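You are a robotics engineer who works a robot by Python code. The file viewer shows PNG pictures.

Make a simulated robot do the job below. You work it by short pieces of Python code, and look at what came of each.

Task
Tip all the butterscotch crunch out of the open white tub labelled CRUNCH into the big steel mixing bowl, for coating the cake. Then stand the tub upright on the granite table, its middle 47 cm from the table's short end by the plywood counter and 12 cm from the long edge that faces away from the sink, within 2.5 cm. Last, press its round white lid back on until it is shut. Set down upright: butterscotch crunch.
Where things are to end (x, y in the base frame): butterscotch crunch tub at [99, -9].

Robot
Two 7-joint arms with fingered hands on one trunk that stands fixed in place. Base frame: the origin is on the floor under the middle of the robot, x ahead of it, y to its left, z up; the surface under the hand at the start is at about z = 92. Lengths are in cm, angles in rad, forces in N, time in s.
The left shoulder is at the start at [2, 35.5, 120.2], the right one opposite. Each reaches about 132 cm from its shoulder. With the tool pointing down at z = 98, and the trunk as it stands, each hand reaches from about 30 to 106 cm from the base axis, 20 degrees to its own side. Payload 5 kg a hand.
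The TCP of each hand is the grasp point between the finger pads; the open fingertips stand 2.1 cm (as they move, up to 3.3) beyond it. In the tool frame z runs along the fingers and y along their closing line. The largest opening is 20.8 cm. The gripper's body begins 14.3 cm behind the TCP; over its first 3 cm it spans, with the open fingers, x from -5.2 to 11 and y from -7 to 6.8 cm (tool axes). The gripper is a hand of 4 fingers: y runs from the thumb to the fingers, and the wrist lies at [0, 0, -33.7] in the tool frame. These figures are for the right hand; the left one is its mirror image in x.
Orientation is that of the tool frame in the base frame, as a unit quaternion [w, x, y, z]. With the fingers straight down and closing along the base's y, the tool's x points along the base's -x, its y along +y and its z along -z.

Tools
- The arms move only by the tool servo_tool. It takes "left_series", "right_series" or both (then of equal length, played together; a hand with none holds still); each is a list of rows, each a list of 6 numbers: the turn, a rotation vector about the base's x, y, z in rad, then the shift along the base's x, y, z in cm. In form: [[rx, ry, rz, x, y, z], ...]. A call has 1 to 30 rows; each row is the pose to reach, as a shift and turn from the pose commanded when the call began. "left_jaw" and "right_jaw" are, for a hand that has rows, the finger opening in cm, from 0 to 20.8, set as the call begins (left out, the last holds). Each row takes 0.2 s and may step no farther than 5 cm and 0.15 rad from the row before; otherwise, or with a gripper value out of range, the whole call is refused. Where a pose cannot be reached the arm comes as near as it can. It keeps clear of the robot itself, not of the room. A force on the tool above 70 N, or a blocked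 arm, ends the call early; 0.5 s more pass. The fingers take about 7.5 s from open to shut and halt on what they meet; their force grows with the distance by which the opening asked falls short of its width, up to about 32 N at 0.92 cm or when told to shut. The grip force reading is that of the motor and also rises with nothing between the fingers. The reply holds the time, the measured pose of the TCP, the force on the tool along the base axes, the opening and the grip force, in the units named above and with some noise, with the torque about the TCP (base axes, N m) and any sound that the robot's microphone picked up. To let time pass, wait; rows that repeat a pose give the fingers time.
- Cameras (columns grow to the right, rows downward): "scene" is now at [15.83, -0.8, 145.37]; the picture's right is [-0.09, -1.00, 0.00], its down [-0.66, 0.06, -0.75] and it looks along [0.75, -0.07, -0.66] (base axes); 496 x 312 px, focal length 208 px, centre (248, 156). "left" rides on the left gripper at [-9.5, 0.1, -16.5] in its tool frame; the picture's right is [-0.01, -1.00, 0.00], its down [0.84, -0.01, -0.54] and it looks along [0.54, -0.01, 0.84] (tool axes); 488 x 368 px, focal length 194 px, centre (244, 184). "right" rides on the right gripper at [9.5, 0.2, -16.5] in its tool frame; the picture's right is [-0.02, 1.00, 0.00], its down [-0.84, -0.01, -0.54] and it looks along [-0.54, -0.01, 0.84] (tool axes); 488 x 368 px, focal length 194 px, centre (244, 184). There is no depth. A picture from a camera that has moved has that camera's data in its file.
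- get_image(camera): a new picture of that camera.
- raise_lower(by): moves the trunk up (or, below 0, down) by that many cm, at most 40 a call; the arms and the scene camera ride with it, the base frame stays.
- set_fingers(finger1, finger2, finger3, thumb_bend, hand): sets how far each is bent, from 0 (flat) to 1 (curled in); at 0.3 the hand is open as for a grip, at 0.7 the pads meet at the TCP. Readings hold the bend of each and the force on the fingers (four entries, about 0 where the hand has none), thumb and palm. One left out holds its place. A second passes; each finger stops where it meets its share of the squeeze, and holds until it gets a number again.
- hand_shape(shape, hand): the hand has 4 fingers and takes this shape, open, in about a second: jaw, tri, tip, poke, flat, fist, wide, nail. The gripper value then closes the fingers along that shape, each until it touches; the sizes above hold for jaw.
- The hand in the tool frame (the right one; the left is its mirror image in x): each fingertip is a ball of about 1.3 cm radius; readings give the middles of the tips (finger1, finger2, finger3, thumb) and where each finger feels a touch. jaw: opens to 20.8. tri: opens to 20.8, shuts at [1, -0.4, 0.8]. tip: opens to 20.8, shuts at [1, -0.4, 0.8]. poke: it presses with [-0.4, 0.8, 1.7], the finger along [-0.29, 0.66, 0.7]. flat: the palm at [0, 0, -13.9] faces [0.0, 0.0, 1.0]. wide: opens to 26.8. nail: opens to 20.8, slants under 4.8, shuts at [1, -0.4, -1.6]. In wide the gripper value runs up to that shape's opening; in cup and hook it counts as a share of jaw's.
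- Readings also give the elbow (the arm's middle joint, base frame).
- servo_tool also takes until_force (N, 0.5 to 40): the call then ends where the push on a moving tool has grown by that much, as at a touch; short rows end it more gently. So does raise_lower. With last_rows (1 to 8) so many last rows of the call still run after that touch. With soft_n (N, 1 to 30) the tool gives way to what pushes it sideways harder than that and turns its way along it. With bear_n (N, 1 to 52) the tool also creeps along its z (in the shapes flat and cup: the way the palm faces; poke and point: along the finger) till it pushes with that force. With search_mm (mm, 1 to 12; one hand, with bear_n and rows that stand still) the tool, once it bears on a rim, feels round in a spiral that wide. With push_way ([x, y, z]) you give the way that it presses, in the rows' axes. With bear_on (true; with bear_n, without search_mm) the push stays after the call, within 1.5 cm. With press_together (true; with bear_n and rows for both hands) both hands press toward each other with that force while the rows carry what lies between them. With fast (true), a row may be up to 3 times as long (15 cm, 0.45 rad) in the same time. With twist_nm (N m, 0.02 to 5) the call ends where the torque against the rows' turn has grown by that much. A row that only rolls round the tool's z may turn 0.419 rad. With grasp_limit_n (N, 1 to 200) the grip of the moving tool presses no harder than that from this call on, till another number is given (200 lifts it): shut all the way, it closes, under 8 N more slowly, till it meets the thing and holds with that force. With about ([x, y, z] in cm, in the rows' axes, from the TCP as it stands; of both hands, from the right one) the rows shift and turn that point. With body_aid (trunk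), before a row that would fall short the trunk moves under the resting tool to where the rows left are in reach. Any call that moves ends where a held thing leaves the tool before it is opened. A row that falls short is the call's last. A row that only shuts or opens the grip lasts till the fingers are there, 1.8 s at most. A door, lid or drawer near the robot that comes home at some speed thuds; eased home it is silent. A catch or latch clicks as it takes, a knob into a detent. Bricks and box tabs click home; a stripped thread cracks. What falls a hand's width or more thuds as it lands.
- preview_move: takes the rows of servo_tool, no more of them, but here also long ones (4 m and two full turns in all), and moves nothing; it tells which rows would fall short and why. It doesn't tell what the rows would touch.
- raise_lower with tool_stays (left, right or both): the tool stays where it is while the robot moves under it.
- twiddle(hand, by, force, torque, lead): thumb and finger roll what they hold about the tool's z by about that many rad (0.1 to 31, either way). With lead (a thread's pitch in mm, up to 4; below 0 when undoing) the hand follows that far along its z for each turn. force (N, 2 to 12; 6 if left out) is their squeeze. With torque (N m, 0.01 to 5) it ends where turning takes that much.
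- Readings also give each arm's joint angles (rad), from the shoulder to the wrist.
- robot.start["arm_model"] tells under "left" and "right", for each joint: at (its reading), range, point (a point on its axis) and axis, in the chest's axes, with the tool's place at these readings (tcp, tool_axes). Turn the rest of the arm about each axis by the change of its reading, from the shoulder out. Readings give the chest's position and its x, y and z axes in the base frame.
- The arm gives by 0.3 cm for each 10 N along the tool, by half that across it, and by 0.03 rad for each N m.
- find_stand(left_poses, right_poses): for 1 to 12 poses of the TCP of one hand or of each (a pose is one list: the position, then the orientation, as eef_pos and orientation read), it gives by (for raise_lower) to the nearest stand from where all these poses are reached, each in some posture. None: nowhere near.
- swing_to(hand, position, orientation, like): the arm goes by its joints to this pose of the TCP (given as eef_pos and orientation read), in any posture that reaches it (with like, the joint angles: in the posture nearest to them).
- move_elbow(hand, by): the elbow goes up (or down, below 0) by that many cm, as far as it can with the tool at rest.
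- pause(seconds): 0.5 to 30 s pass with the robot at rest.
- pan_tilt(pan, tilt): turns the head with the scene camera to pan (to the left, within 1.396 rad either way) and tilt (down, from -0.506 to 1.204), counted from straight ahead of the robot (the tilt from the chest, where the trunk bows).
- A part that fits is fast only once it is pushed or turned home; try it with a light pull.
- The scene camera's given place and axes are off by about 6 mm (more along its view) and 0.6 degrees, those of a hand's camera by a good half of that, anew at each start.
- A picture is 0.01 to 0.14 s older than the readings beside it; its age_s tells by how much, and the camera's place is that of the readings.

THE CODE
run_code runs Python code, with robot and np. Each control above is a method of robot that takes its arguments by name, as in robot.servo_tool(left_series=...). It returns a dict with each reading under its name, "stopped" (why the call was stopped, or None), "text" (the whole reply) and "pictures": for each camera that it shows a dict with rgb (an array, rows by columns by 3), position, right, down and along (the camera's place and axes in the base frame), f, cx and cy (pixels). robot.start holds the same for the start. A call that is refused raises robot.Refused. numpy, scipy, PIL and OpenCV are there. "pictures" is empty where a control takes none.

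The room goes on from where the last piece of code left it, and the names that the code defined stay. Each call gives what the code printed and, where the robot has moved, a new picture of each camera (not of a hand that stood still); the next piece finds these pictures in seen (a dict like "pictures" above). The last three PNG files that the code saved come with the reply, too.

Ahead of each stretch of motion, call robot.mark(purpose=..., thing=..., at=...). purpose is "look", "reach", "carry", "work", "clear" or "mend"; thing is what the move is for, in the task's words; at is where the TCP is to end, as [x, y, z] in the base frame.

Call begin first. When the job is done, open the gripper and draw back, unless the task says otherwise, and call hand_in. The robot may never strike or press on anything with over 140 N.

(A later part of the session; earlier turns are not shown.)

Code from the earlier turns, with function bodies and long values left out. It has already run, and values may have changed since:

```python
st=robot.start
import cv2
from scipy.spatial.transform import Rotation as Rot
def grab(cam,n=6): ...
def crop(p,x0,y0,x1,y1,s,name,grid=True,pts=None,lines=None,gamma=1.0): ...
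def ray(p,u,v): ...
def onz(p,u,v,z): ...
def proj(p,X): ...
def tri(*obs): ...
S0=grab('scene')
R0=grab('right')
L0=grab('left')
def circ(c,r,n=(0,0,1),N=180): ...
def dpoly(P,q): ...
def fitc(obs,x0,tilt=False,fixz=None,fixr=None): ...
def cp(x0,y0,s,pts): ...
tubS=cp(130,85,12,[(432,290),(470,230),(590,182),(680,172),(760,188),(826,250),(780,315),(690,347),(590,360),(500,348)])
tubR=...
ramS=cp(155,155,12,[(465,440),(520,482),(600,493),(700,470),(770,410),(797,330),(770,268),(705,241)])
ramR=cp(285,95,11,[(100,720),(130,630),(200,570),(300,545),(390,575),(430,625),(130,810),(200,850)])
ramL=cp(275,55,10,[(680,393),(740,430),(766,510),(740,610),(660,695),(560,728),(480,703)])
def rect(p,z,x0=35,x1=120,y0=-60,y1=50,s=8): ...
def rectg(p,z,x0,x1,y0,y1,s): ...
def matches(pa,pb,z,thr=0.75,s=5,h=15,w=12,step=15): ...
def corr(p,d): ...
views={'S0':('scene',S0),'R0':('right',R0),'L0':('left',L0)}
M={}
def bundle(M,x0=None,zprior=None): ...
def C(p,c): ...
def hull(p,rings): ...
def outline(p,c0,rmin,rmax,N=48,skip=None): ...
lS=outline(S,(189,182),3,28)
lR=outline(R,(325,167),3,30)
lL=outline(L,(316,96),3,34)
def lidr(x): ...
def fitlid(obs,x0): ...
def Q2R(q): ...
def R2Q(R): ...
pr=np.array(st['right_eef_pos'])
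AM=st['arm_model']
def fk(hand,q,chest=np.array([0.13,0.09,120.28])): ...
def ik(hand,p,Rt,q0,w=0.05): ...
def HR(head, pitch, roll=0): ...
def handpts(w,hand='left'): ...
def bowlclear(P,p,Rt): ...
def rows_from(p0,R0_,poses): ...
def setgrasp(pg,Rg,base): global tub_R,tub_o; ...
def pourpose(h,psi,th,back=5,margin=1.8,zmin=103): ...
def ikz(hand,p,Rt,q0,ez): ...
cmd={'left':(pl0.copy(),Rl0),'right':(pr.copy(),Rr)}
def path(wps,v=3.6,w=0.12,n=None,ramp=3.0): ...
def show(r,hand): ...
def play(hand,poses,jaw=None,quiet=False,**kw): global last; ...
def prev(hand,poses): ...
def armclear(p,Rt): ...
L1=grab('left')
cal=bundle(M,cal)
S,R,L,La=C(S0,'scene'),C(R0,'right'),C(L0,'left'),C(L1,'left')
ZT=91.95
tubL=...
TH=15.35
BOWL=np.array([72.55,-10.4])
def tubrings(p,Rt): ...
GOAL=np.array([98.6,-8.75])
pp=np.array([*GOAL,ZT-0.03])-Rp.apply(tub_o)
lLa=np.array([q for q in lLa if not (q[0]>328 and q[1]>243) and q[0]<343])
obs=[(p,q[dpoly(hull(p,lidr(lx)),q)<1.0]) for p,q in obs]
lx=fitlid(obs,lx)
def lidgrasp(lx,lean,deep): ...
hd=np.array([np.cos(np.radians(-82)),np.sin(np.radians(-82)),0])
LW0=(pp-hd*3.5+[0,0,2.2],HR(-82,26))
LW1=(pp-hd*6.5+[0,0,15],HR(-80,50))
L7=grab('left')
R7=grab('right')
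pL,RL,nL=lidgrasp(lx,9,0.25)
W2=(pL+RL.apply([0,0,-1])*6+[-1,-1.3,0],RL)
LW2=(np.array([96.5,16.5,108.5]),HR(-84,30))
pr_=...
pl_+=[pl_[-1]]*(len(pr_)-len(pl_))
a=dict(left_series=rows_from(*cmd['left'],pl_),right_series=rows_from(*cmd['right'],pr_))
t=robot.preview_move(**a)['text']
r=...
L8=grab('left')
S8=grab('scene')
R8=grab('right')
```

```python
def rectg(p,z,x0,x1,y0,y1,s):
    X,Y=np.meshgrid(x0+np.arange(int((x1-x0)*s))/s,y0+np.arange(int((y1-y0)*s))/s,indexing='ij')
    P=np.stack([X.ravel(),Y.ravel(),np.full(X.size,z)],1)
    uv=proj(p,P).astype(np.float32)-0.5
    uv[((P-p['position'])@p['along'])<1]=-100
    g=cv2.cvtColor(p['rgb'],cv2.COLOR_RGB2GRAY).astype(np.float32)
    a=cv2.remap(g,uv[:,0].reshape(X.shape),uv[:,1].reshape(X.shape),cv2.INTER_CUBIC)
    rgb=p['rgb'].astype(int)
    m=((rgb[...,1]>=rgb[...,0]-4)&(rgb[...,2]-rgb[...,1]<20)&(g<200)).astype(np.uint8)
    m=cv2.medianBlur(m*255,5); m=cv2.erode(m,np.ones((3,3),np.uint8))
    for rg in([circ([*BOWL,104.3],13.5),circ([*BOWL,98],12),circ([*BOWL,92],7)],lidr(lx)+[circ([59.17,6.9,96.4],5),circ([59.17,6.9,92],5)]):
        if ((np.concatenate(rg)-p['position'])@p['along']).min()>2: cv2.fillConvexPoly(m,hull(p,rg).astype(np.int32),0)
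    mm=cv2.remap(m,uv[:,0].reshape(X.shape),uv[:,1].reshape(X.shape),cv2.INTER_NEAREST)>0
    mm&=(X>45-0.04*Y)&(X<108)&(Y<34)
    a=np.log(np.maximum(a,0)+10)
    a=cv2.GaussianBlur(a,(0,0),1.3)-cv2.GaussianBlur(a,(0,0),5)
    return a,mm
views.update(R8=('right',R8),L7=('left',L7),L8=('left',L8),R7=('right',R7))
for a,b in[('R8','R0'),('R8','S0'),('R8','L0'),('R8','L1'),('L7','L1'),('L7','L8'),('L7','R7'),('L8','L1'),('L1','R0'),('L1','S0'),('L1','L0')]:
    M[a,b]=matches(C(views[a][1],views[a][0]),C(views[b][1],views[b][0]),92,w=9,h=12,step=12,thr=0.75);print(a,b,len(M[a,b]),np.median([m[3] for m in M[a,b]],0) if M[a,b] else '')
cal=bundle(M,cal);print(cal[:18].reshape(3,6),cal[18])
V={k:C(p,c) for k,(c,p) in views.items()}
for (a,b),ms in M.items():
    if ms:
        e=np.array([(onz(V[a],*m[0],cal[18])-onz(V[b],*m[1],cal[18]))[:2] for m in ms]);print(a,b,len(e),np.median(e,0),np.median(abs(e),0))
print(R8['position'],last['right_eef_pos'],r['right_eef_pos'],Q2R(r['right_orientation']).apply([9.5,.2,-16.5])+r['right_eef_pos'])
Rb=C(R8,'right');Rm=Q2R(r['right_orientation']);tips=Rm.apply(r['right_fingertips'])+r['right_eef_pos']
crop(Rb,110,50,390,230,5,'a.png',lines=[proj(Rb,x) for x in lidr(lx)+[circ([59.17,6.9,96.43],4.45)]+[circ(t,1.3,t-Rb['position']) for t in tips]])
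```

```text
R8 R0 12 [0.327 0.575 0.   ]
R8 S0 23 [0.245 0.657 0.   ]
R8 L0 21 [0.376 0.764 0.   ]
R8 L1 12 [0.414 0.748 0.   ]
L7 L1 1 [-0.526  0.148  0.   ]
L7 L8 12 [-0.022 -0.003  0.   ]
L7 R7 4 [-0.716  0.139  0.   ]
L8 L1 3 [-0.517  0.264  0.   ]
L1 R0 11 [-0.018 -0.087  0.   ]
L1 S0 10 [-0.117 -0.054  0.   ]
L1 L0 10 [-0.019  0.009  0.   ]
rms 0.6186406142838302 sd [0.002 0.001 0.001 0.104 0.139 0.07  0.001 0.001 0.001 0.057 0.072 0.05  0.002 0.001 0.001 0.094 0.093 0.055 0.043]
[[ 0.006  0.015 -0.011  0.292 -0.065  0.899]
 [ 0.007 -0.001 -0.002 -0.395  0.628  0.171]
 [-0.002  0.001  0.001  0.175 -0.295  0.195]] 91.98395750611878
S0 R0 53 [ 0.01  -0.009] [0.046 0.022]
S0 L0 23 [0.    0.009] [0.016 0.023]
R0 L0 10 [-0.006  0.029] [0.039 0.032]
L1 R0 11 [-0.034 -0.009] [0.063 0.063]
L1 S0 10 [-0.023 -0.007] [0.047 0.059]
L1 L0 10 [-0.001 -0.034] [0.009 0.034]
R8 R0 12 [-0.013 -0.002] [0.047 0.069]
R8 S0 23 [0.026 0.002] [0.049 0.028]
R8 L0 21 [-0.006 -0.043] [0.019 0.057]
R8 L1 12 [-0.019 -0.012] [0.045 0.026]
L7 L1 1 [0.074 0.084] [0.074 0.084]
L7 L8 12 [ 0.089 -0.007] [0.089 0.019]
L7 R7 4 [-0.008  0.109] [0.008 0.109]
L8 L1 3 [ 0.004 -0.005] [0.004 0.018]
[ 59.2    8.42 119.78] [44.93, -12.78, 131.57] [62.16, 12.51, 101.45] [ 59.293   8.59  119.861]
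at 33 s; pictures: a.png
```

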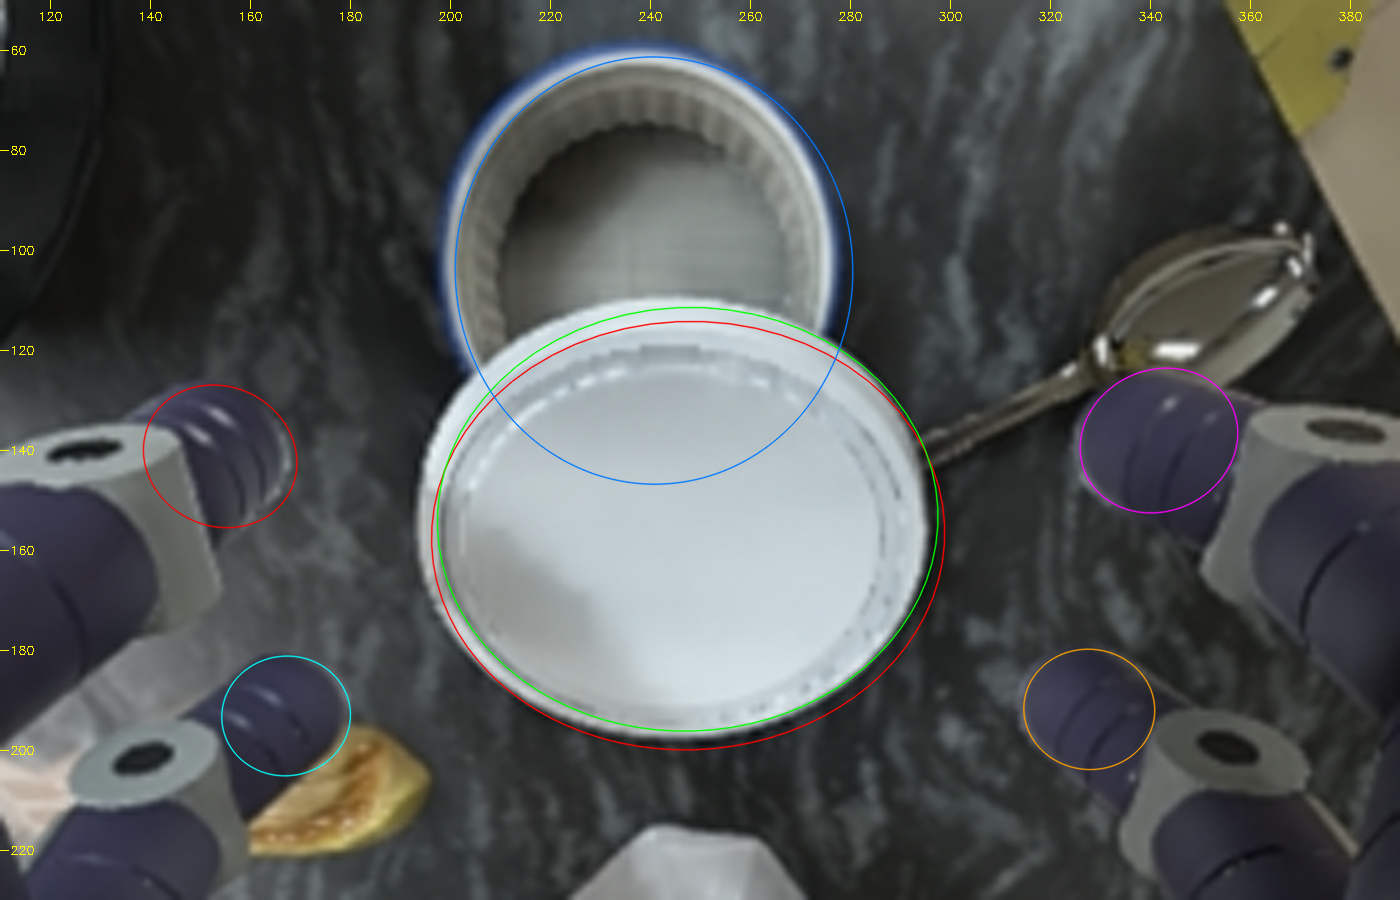

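```python
S,R,L,La=C(S0,'scene'),C(R0,'right'),C(L0,'left'),C(L1,'left')
lRb=outline(Rb,(244,153),25,62,N=72);lRb=np.array([q for q in lRb if q[1]>127]+list(cp(110,50,5,[(510,343),(580,308),(660,296),(740,303),(800,325)])))
obs=[(S,lS),(R,lR),(L,lL),(La,lLa),(Rb,lRb)]
lx=fitlid(obs,lx)
obs=[(p,q[dpoly(hull(p,lidr(lx)),q)<1.2]) for p,q in obs];print([len(q) for _,q in obs]);lx=fitlid(obs,lx)
print('ram',fitc([(S,ramS),(R,ramR),(L,ramL)],[58,8,97,4.5]))
print('old tub rim',fitc([(S,tubS),(R,tubR),(La,tubL)],[88,16,107,6]))
t7=cp(180,50,8,[(139,650),(160,520),(240,405),(370,324),(500,305),(630,328),(770,413),(845,520),(873,660),(845,800),(760,910),(640,984),(500,1005),(370,982),(250,908),(165,790)])
print('rim L7',fitc([(C(L7,'left'),t7)],[98,-9,107.4,6],fixz=107.4))
Lb=C(L8,'left')
crop(Rb,180,90,310,215,8,'a.png',pts=lRb,lines=[proj(Rb,x) for x in lidr(lx)]);crop(Lb,195,10,305,140,8,'b.png')
```

```text
[62.408 12.254 95.331  6.344  0.254  0.351  0.672] 2.1709126695855168 n [0.233 0.322 0.918] tilt 23.42477567355804 az 54.14786918135089
[46, 47, 43, 45, 44]
[62.416 12.25  95.335  6.341  0.263  0.372  0.866] 0.22040382475124104 n [0.239 0.338 0.91 ] tilt 24.46231259984697 az 54.75012269978869
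ram (array([59.36,  6.45, 96.52,  4.43]), 0.23)
old tub rim (array([ 88.87,  15.72, 107.37,   5.95]), 0.3)
rim L7 (array([ 98.49,  -9.12, 108.54,   5.99]), 0.3)
at 33 s; pictures: a.png, b.png
```

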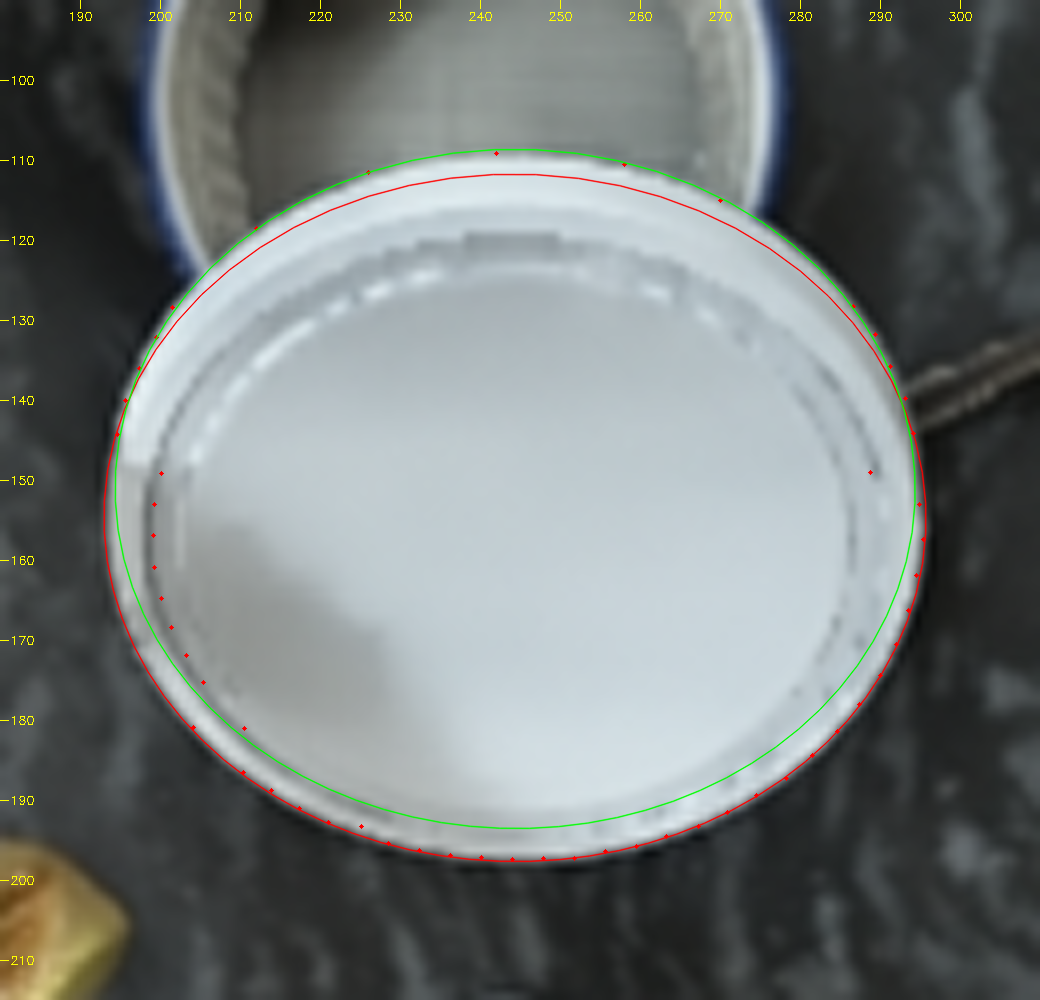

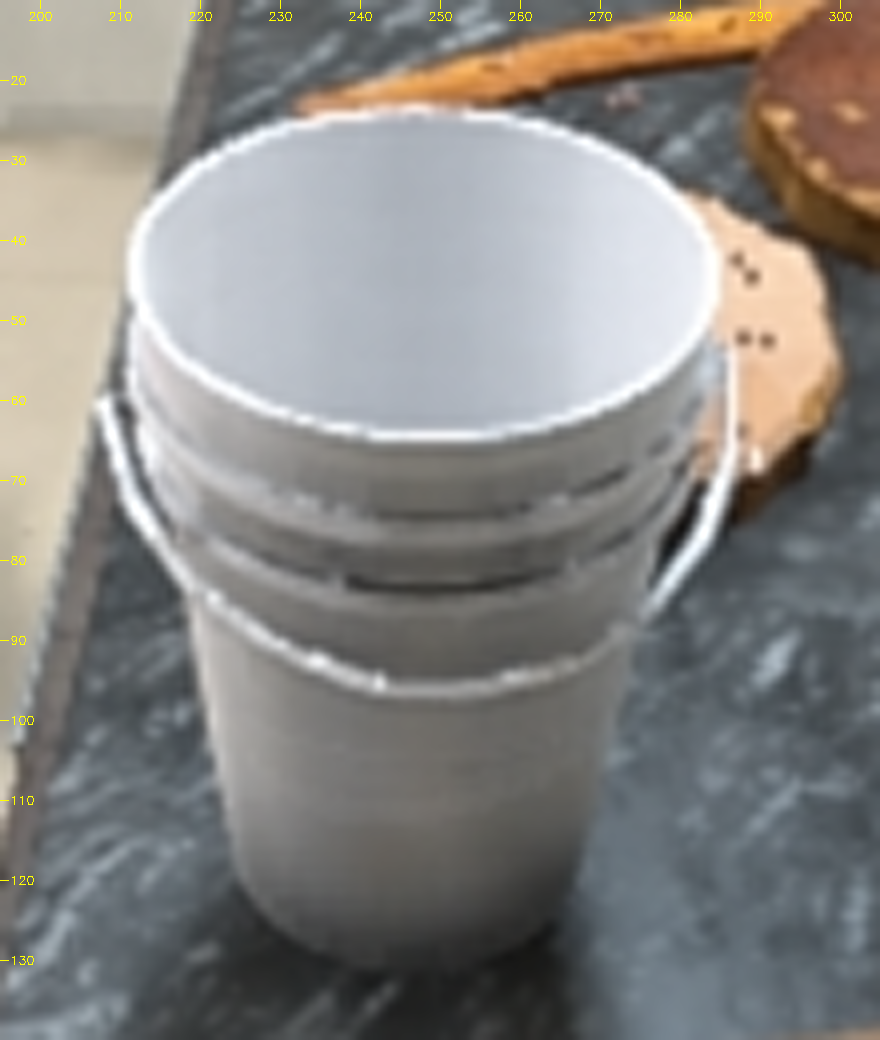

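```python
def camM(p):
    u,_,vt=np.linalg.svd(np.stack([p['right'],p['down'],p['along']],1));return Rot.from_matrix(u@vt)
pm=robot.preview_move(right_series=[[0,0,0,0,0,0]]);print([k for k in pm if 'right' in k][:5])
Rs_=Rot.concatenate([Q2R(st['right_orientation']),Q2R(last['right_orientation']),Rot.from_matrix(np.array(st['chest axes']).T@np.array(AM['right']['tool_axes']).T)]).mean()
ps_=np.mean([st['right_eef_pos'],last['right_eef_pos']],0)
camR=Rs_.inv()*camM(R0);camP=Rs_.inv().apply((R0['position']+R7['position'])/2-ps_);print(camP,camR.as_matrix().T)
camP=np.array([9.5,0.17,-16.5])
def toolpose(p):
    Rt=camM(p)*camR.inv();return p['position']-Rt.apply(camP),Rt
tp,tR=toolpose(R8);print(tp,tp-cmd['right'][0],(tR*cmd['right'][1].inv()).as_rotvec())
print(toolpose(R0)[0],toolpose(R7)[0],pr)
t8=cp(195,10,8,[(127,265),(160,192),(260,128),(420,102),(560,120),(670,178),(723,275),(690,350),(580,420),(440,444),(300,427),(180,362)])
print('rim',fitc([(C(L7,'left'),t7),(Lb,t8)],[98,-9,107.4,6]))
```

```text
['right fingertips at the last pose, as now bent (base frame)']
[  9.506   0.063 -16.491] [[-0.015  1.    -0.001]
 [-0.842 -0.013 -0.54 ]
 [-0.54  -0.008  0.842]]
[ 62.028  12.337 101.363] [-0.172 -0.46  -0.228] [-0.006  0.006  0.004]
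[ 44.946 -12.902 131.566] [ 44.926 -12.89  131.566] [ 44.94 -12.79 131.58]
rim (array([ 98.48,  -9.13, 107.38,   6.  ]), 0.39)
at 33 s; pictures: scene
```

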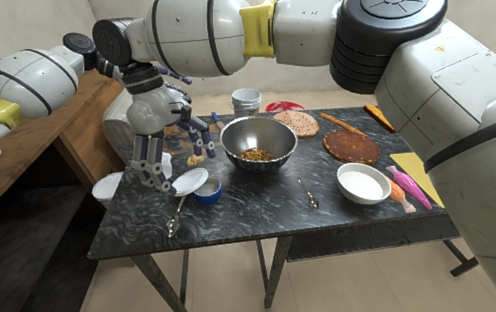

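```python
pL,RL,nL=lidgrasp(lx,9,0.2)
off=np.array([-0.13,-0.4,-0.2]);offR=Rot.from_rotvec([-0.0055,0.0055,0.004])
tgt=(pL-off,offR.inv()*RL);print(pL,tgt[0]-cmd['right'][0])
mid=(tgt[0]+RL.apply([0,0,-2.2])+[-.15,-.2,0],tgt[1])
robot.mark(purpose='reach',thing='round white lid',at=[float(x) for x in pL])
r=play('right',path([cmd['right'],mid,tgt],n=5))
S9=grab('scene');R9=grab('right');L9=grab('left')
Rc=C(R9,'right');tp,tR=toolpose(R9);print(tp-pL,np.array(r['right_eef_pos'])-pL)
tips=tR.apply(r['right_fingertips'])+tp;print('tip heights over lid midplane',(tips-lx[:3])@nL)
crop(Rc,110,50,390,260,5,'a.png',lines=[proj(Rc,x) for x in lidr(lx)]);crop(S9,140,130,250,240,8,'b.png')
```

```text
[62.492 12.357 95.924] [ 0.422 -0.041 -5.467]
t 34.4 stopped None
  eef_pos [62.69, 12.86, 96.17]
  orientation [-0.114, -0.457, 0.88, -0.06]
  contact_force [0.4, 0.1, 0.5]
  moment [0.0, -0.04, 0.02]
  gripper_width 14.29
  finger_force 0.1
  finger forces [0.1, 0.1, 0.0, 0.1, 0.2, 0.0]
  fingertips [[2.94, 8.64, 0.88], [-2.98, 8.61, 0.78], [-2.93, -8.74, 0.77], [2.86, -8.7, 0.89]]
  joint angles [1.901, -0.175, -1.868, 1.155, -1.054, 1.646, 1.852]
  elbow [49.39, -23.14, 135.38]
  | right joints allow a turn about the tool's z of: [1.222, -4.887]
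  | chest position: [-0.03, 0.04, 120.34]
  err [0.068 0.103 0.046] [ 0.003 -0.002  0.007]
[0.09  0.116 0.21 ] [0.198 0.503 0.246]
tip heights over lid midplane [-0.52   0.552  0.576 -0.495]
at 34 s; pictures: scene, right, a.png, b.png
```

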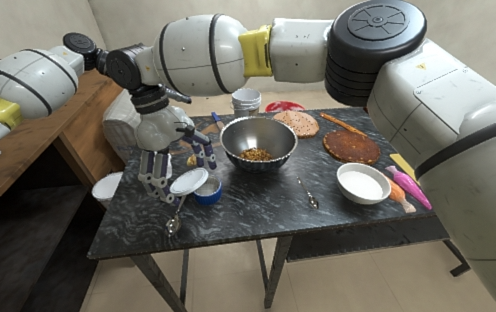

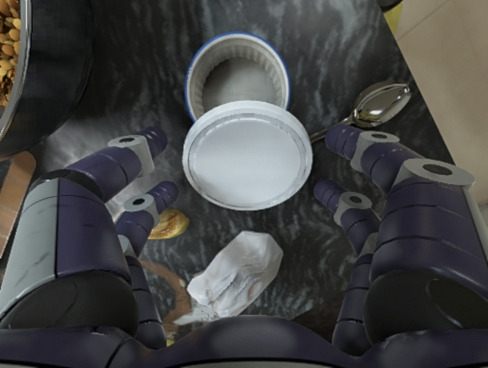

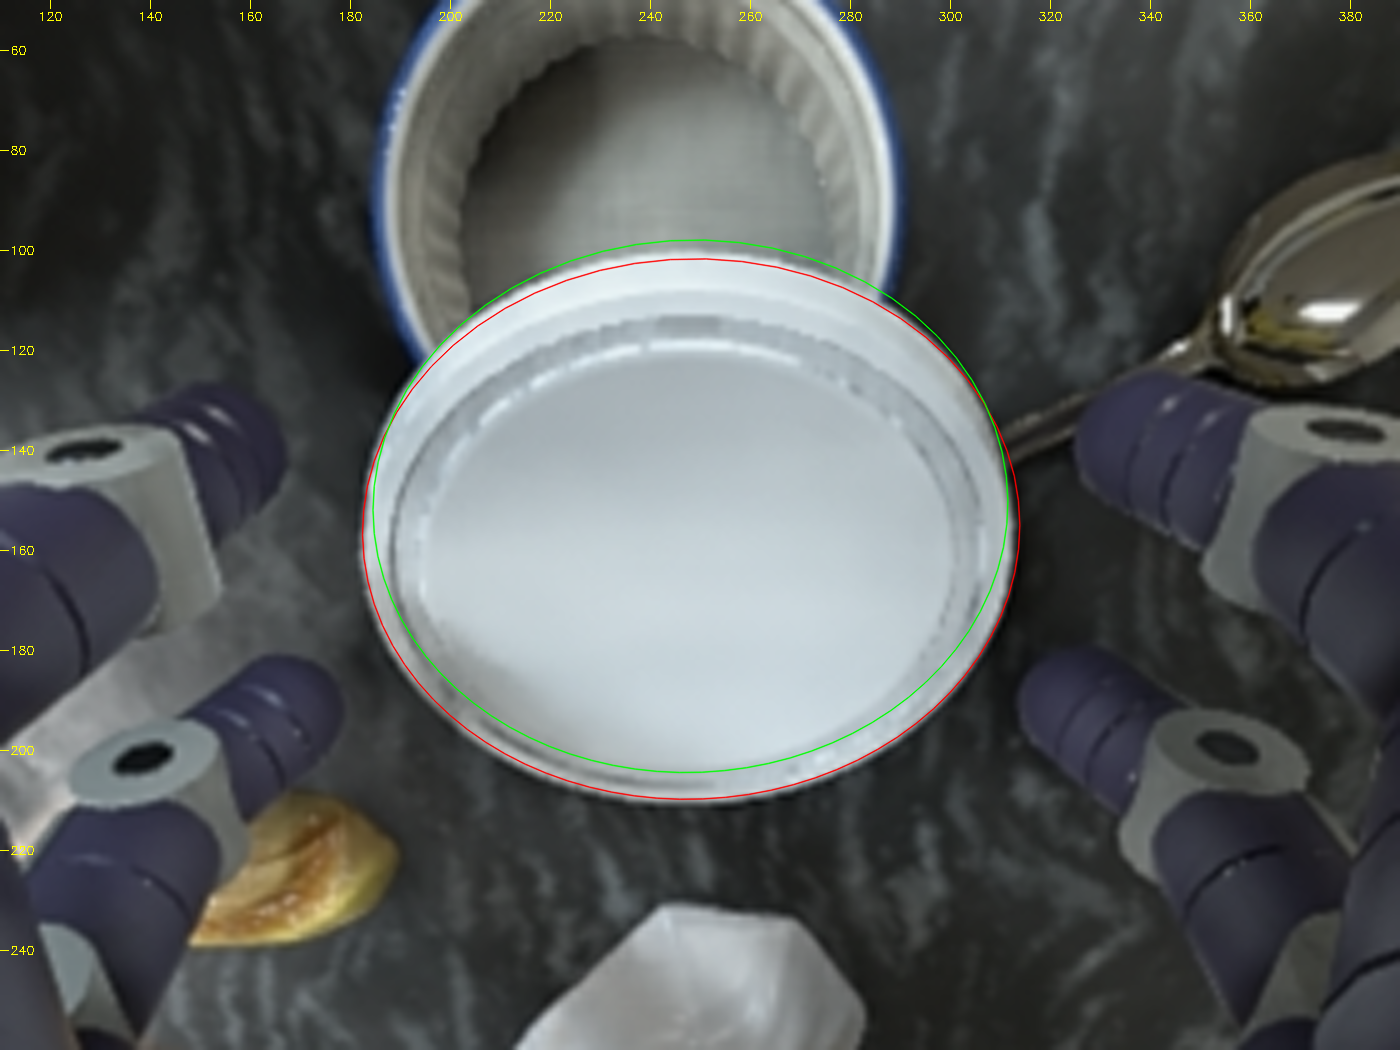

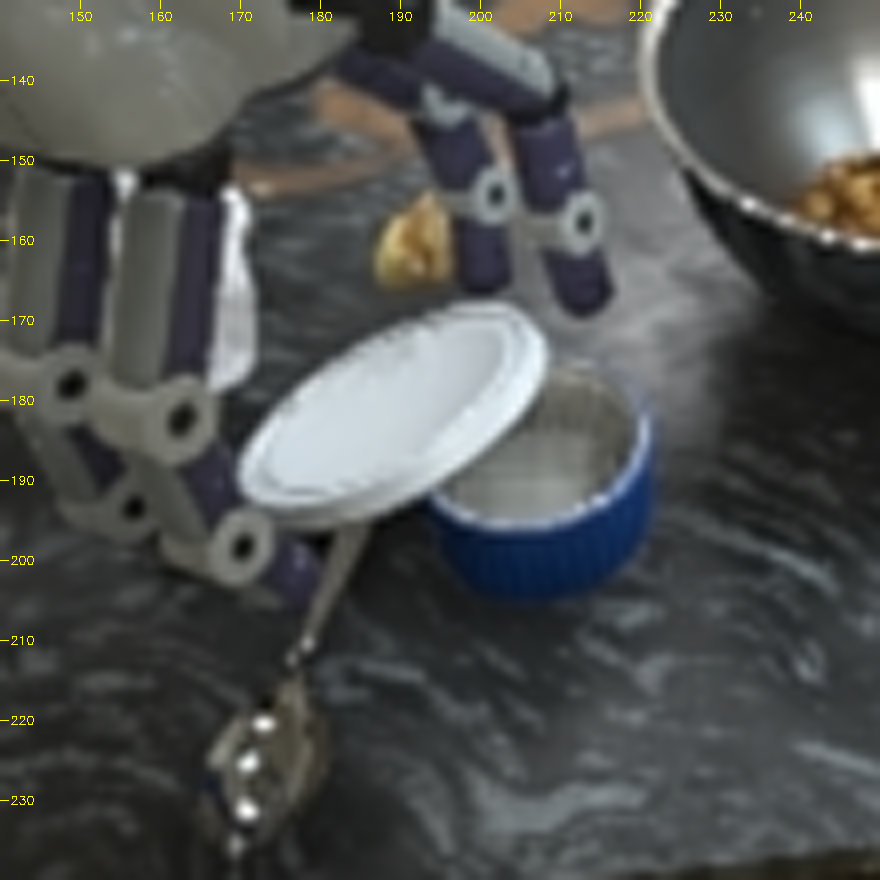

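```python
g=(cmd['right'][0]+np.array([-0.06,-0.04,-0.25]),cmd['right'][1])
r=play('right',[g]*8,jaw=0,grasp_limit_n=14)
S10=grab('scene');R10=grab('right')
Rd=C(R10,'right')
crop(Rd,110,50,390,260,5,'a.png',lines=[proj(Rd,x) for x in lidr(lx)]);crop(S10,140,130,250,240,8,'b.png')
```

```text
t 36.3 stopped None
  eef_pos [62.55, 12.64, 95.75]
  orientation [-0.114, -0.457, 0.88, -0.059]
  contact_force [-0.2, 0.3, -0.1]
  moment [0.01, 0.01, 0.0]
  gripper_width 11.09
  finger_force 13.8
  finger forces [10.9, 11.2, 11.1, 0.0, 11.0, 0.0]
  fingertips [[2.95, 6.63, 0.72], [-2.89, 6.82, 0.79], [-2.92, -6.59, 0.78], [3.08, -7.04, 0.8]]
  joint angles [1.897, -0.171, -1.869, 1.161, -1.056, 1.641, 1.854]
  elbow [49.16, -23.27, 135.29]
  | left_mean force: [0.13, -0.05, 0.13]
  | right_mean force: [-0.21, 0.14, -0.22]
  | right_touch: [[2.48, 5.68, 0.49], [-2.42, 6.0, 0.69], [-2.49, -5.83, 0.95], [2.61, -6.1, 0.76]]
  | right joints allow a turn about the tool's z of: [1.222, -4.887]
  | chest position: [-0.02, 0.04, 120.34]
  err [-0.012 -0.077 -0.124] [ 0.005 -0.001  0.006]
at 36 s; pictures: scene, right, a.png, b.png
```

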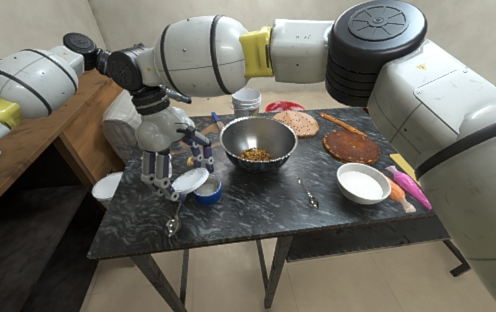

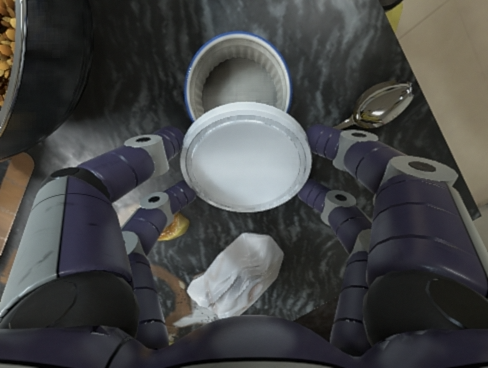

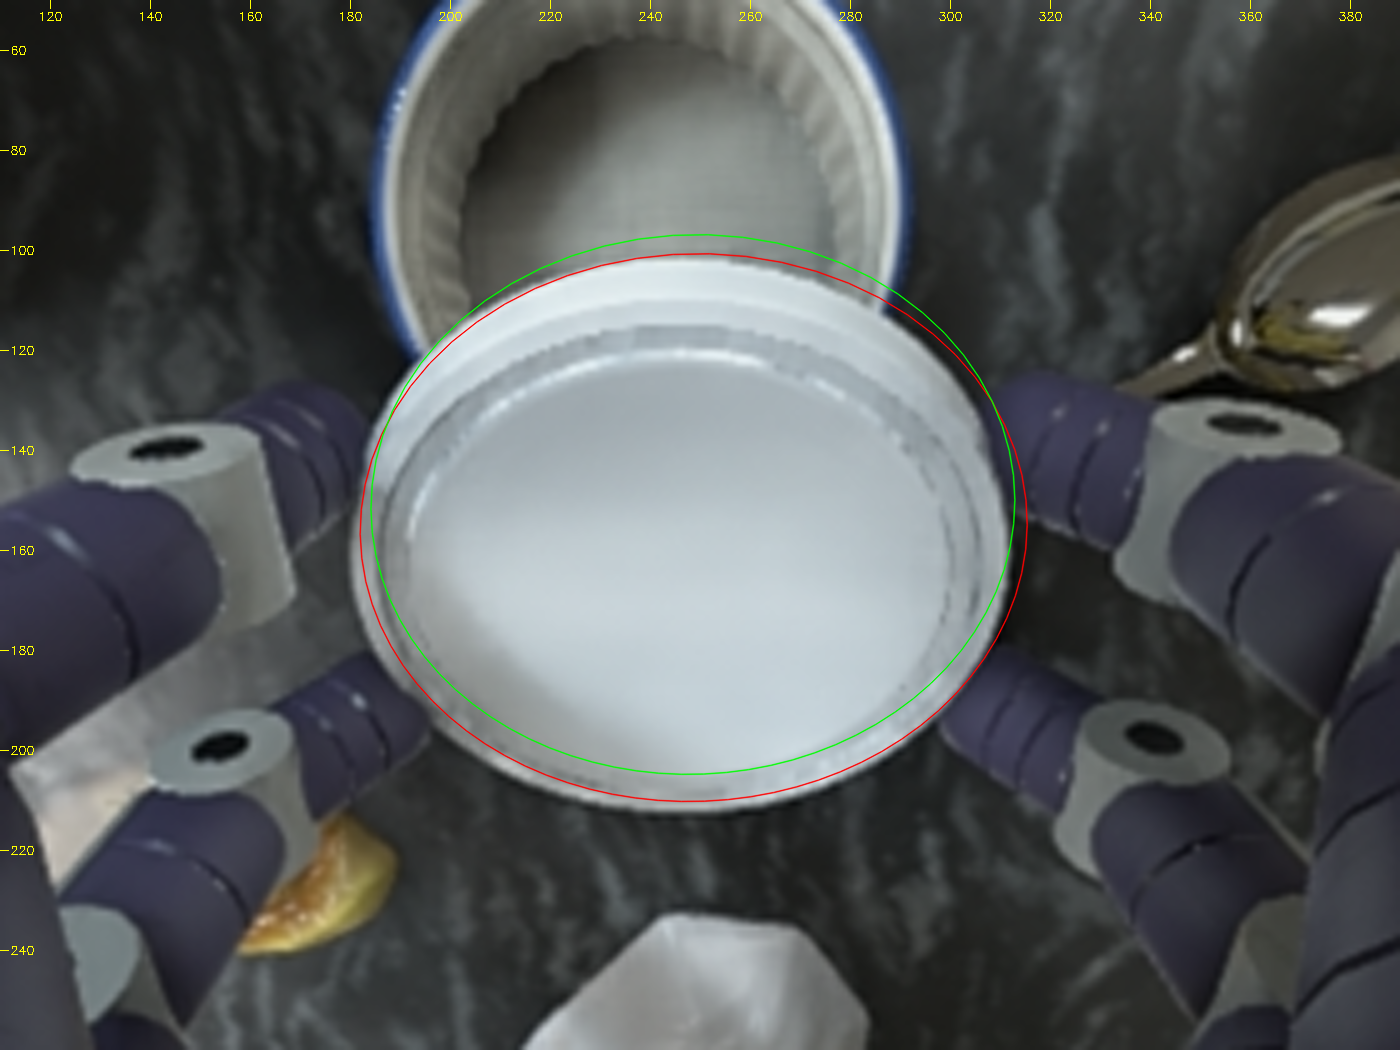

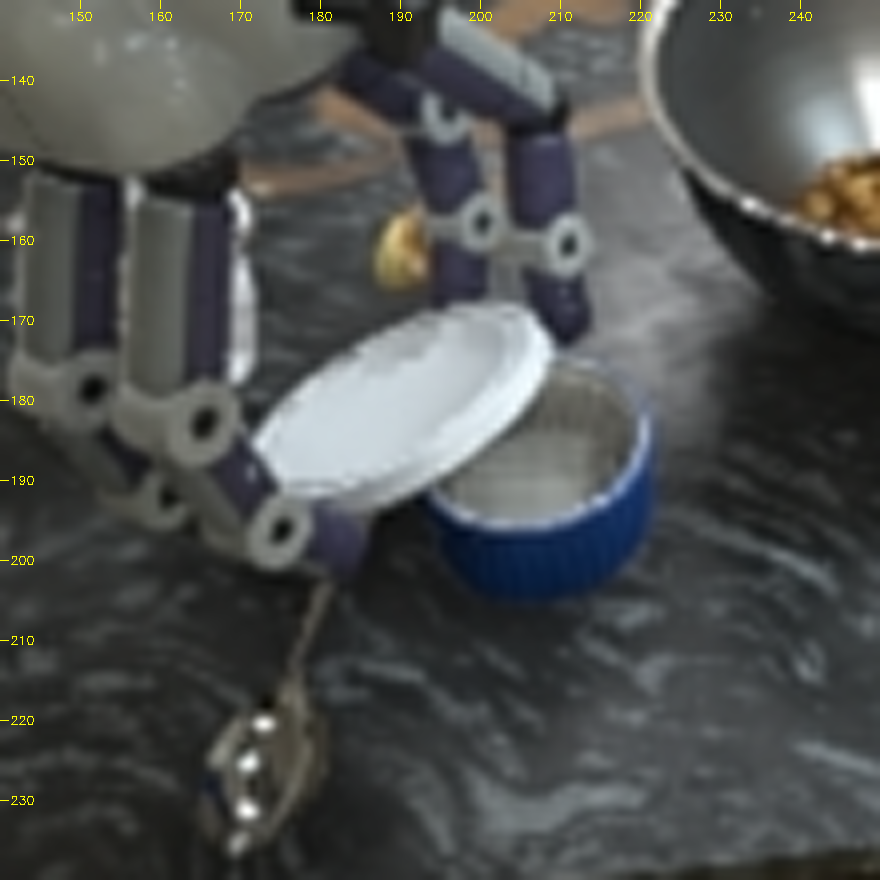

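```python
RIM=np.array([98.48,-9.13,107.38])
tp,tR=toolpose(R10);lid_c=np.array([-0.1,0,0.55]);lid_n=tR.inv().apply(nL);print(tR.inv().apply(lx[:3]-tp),lid_n)
def level(R0_,n_tool):
    n=R0_.apply(n_tool);ax=np.cross(n,[0,0,1]);return Rot.from_rotvec(ax/np.linalg.norm(ax)*np.arcsin(np.linalg.norm(ax)))*R0_
RT=level(HR(16,81),lid_n);pH=RIM+[0,0,3.2]-RT.apply(lid_c)
p0,Rq=cmd['right'];dR=(RT*Rq.inv()).as_rotvec()
def mixR(t):return Rot.from_rotvec(dR*t)*Rq
poses=path([cmd['right'],(p0+[0.6,0.5,5],mixR(.03)),(np.array([70,7,109.5]),mixR(.4)),(np.array([85,-4.5,114]),mixR(.85)),(pH+[-3,0.6,1.6],RT),(pH,RT)],v=3.6)
B=np.vstack([handpts(11.1,'right'),np.c_[circ(lid_c,6.3,lid_n,24),np.full(25,.7)]])
LH=handpts(15.2);LHw=cmd['left'][1].apply(LH[:,:3])+cmd['left'][0]
def lclear(p,Rt):return (np.linalg.norm((Rt.apply(B[:,:3])+p)[:,None]-LHw[None],axis=2)-B[:,3:4]-LH[None,:,3]).min()
cb=[round(float(bowlclear(B,*x)),1) for x in poses];cl=[round(float(lclear(*x)),1) for x in poses];print(len(poses),cb,cl,sep='\n')
t=robot.preview_move(right_series=rows_from(*cmd['right'],poses))['text'];print(t)
if 'short' not in t and min(cb)>1 and min(cl)>4:
    robot.mark(purpose='carry',thing='round white lid',at=[float(x) for x in pH-[0,0,3]])
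    r=play('right',poses)
    S11=grab('scene');R11=grab('right');L11=grab('left')
    Re,Le,Se=C(R11,'right'),C(L11,'left'),C(S11,'scene')
    crop(Re,130,40,370,250,5,'a.png');crop(Le,175,0,325,140,8,'b.png');crop(Se,205,50,290,130,11,'c.png')
```

```text
[0.177 0.049 0.606] [-0.167 -0.002 -0.986]
17
[3.7, 3.8, 3.1, 1.0, 0.6, 2.1, 3.2, 4.5, 5.5, 5.6, 6.0, 6.1, 6.1, 6.6, 7.8, 8.2, 8.4]
[11.0, 11.2, 11.3, 10.9, 10.8, 11.0, 9.3, 8.1, 7.6, 7.8, 7.2, 7.6, 8.9, 11.0, 12.8, 13.6, 13.9]
every row is in reach
right fingertips at the last pose, as now bent (base frame): [[93.8, -3.7, 109.7], [99.3, -1.9, 110.7], [103.0, -14.9, 110.8], [97.5, -16.8, 109.8]]
at 36 s; pictures: scene
```

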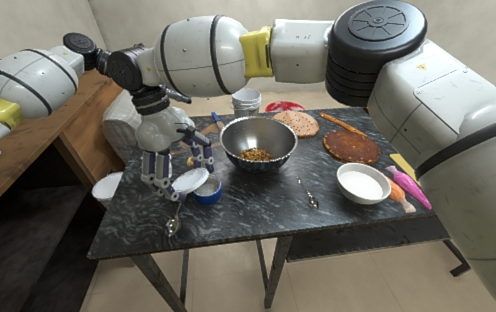

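```python
poses=path([cmd['right'],(p0+[0.3,0.7,6],mixR(.04)),(np.array([67,10,109.8]),mixR(.35)),(np.array([84,-4.5,114]),mixR(.85)),(pH+[-3,0.6,1.6],RT),(pH,RT)],v=3.6)
cb=[round(float(bowlclear(B,*x)),1) for x in poses];cl=[round(float(lclear(*x)),1) for x in poses];print(len(poses),cb,cl,sep='\n')
t=robot.preview_move(right_series=rows_from(*cmd['right'],poses))['text'];print(t)
if 'short' not in t and min(cb)>2 and min(cl)>4:
    robot.mark(purpose='carry',thing='round white lid',at=[float(x) for x in pH-[0,0,3]])
    r=play('right',poses)
    S11=grab('scene');R11=grab('right');L11=grab('left')
    Re,Le,Se=C(R11,'right'),C(L11,'left'),C(S11,'scene')
    crop(Re,130,40,370,250,5,'a.png');crop(Le,175,0,325,140,8,'b.png');crop(Se,205,50,290,130,11,'c.png')
```

```text
18
[3.7, 3.9, 3.8, 2.5, 2.2, 3.3, 4.1, 5.0, 5.8, 6.0, 5.9, 6.1, 6.0, 6.0, 6.6, 7.9, 8.2, 8.4]
[11.0, 11.3, 11.9, 11.9, 11.9, 11.9, 10.4, 9.0, 8.3, 8.1, 8.1, 7.7, 8.0, 9.3, 11.2, 12.8, 13.6, 13.9]
every row is in reach
right fingertips at the last pose, as now bent (base frame): [[93.8, -3.7, 109.7], [99.3, -1.9, 110.7], [103.0, -14.9, 110.8], [97.5, -16.8, 109.8]]
t 40.7 stopped None
  eef_pos [98.19, -9.34, 110.94]
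  orientation [0.082, -0.14, 0.987, 0.005]
  contact_force [-0.4, 0.1, -0.7]
  moment [-0.05, -0.09, 0.0]
  gripper_width 11.08
  finger_force 13.4
  finger forces [11.3, 11.6, 11.6, 0.0, 11.4, 0.0]
  fingertips [[2.95, 6.63, 0.72], [-2.89, 6.82, 0.79], [-2.92, -6.59, 0.78], [3.08, -7.04, 0.8]]
  joint angles [1.904, -0.056, -1.902, 0.452, -1.162, 1.562, 1.773]
  elbow [50.07, -29.26, 135.13]
  | right_touch: [[2.46, 5.71, 0.43], [-2.37, 5.94, 0.74], [-2.58, -5.81, 0.75], [2.57, -6.13, 0.71]]
  | right joints allow a turn about the tool's z of: [1.222, -4.712]
  | chest position: [0.01, -0.06, 120.16]
  err [-0.107 -0.159 -0.166] [-0.011  0.     0.001]
at 41 s; pictures: scene, right, a.png, b.png, c.png
```

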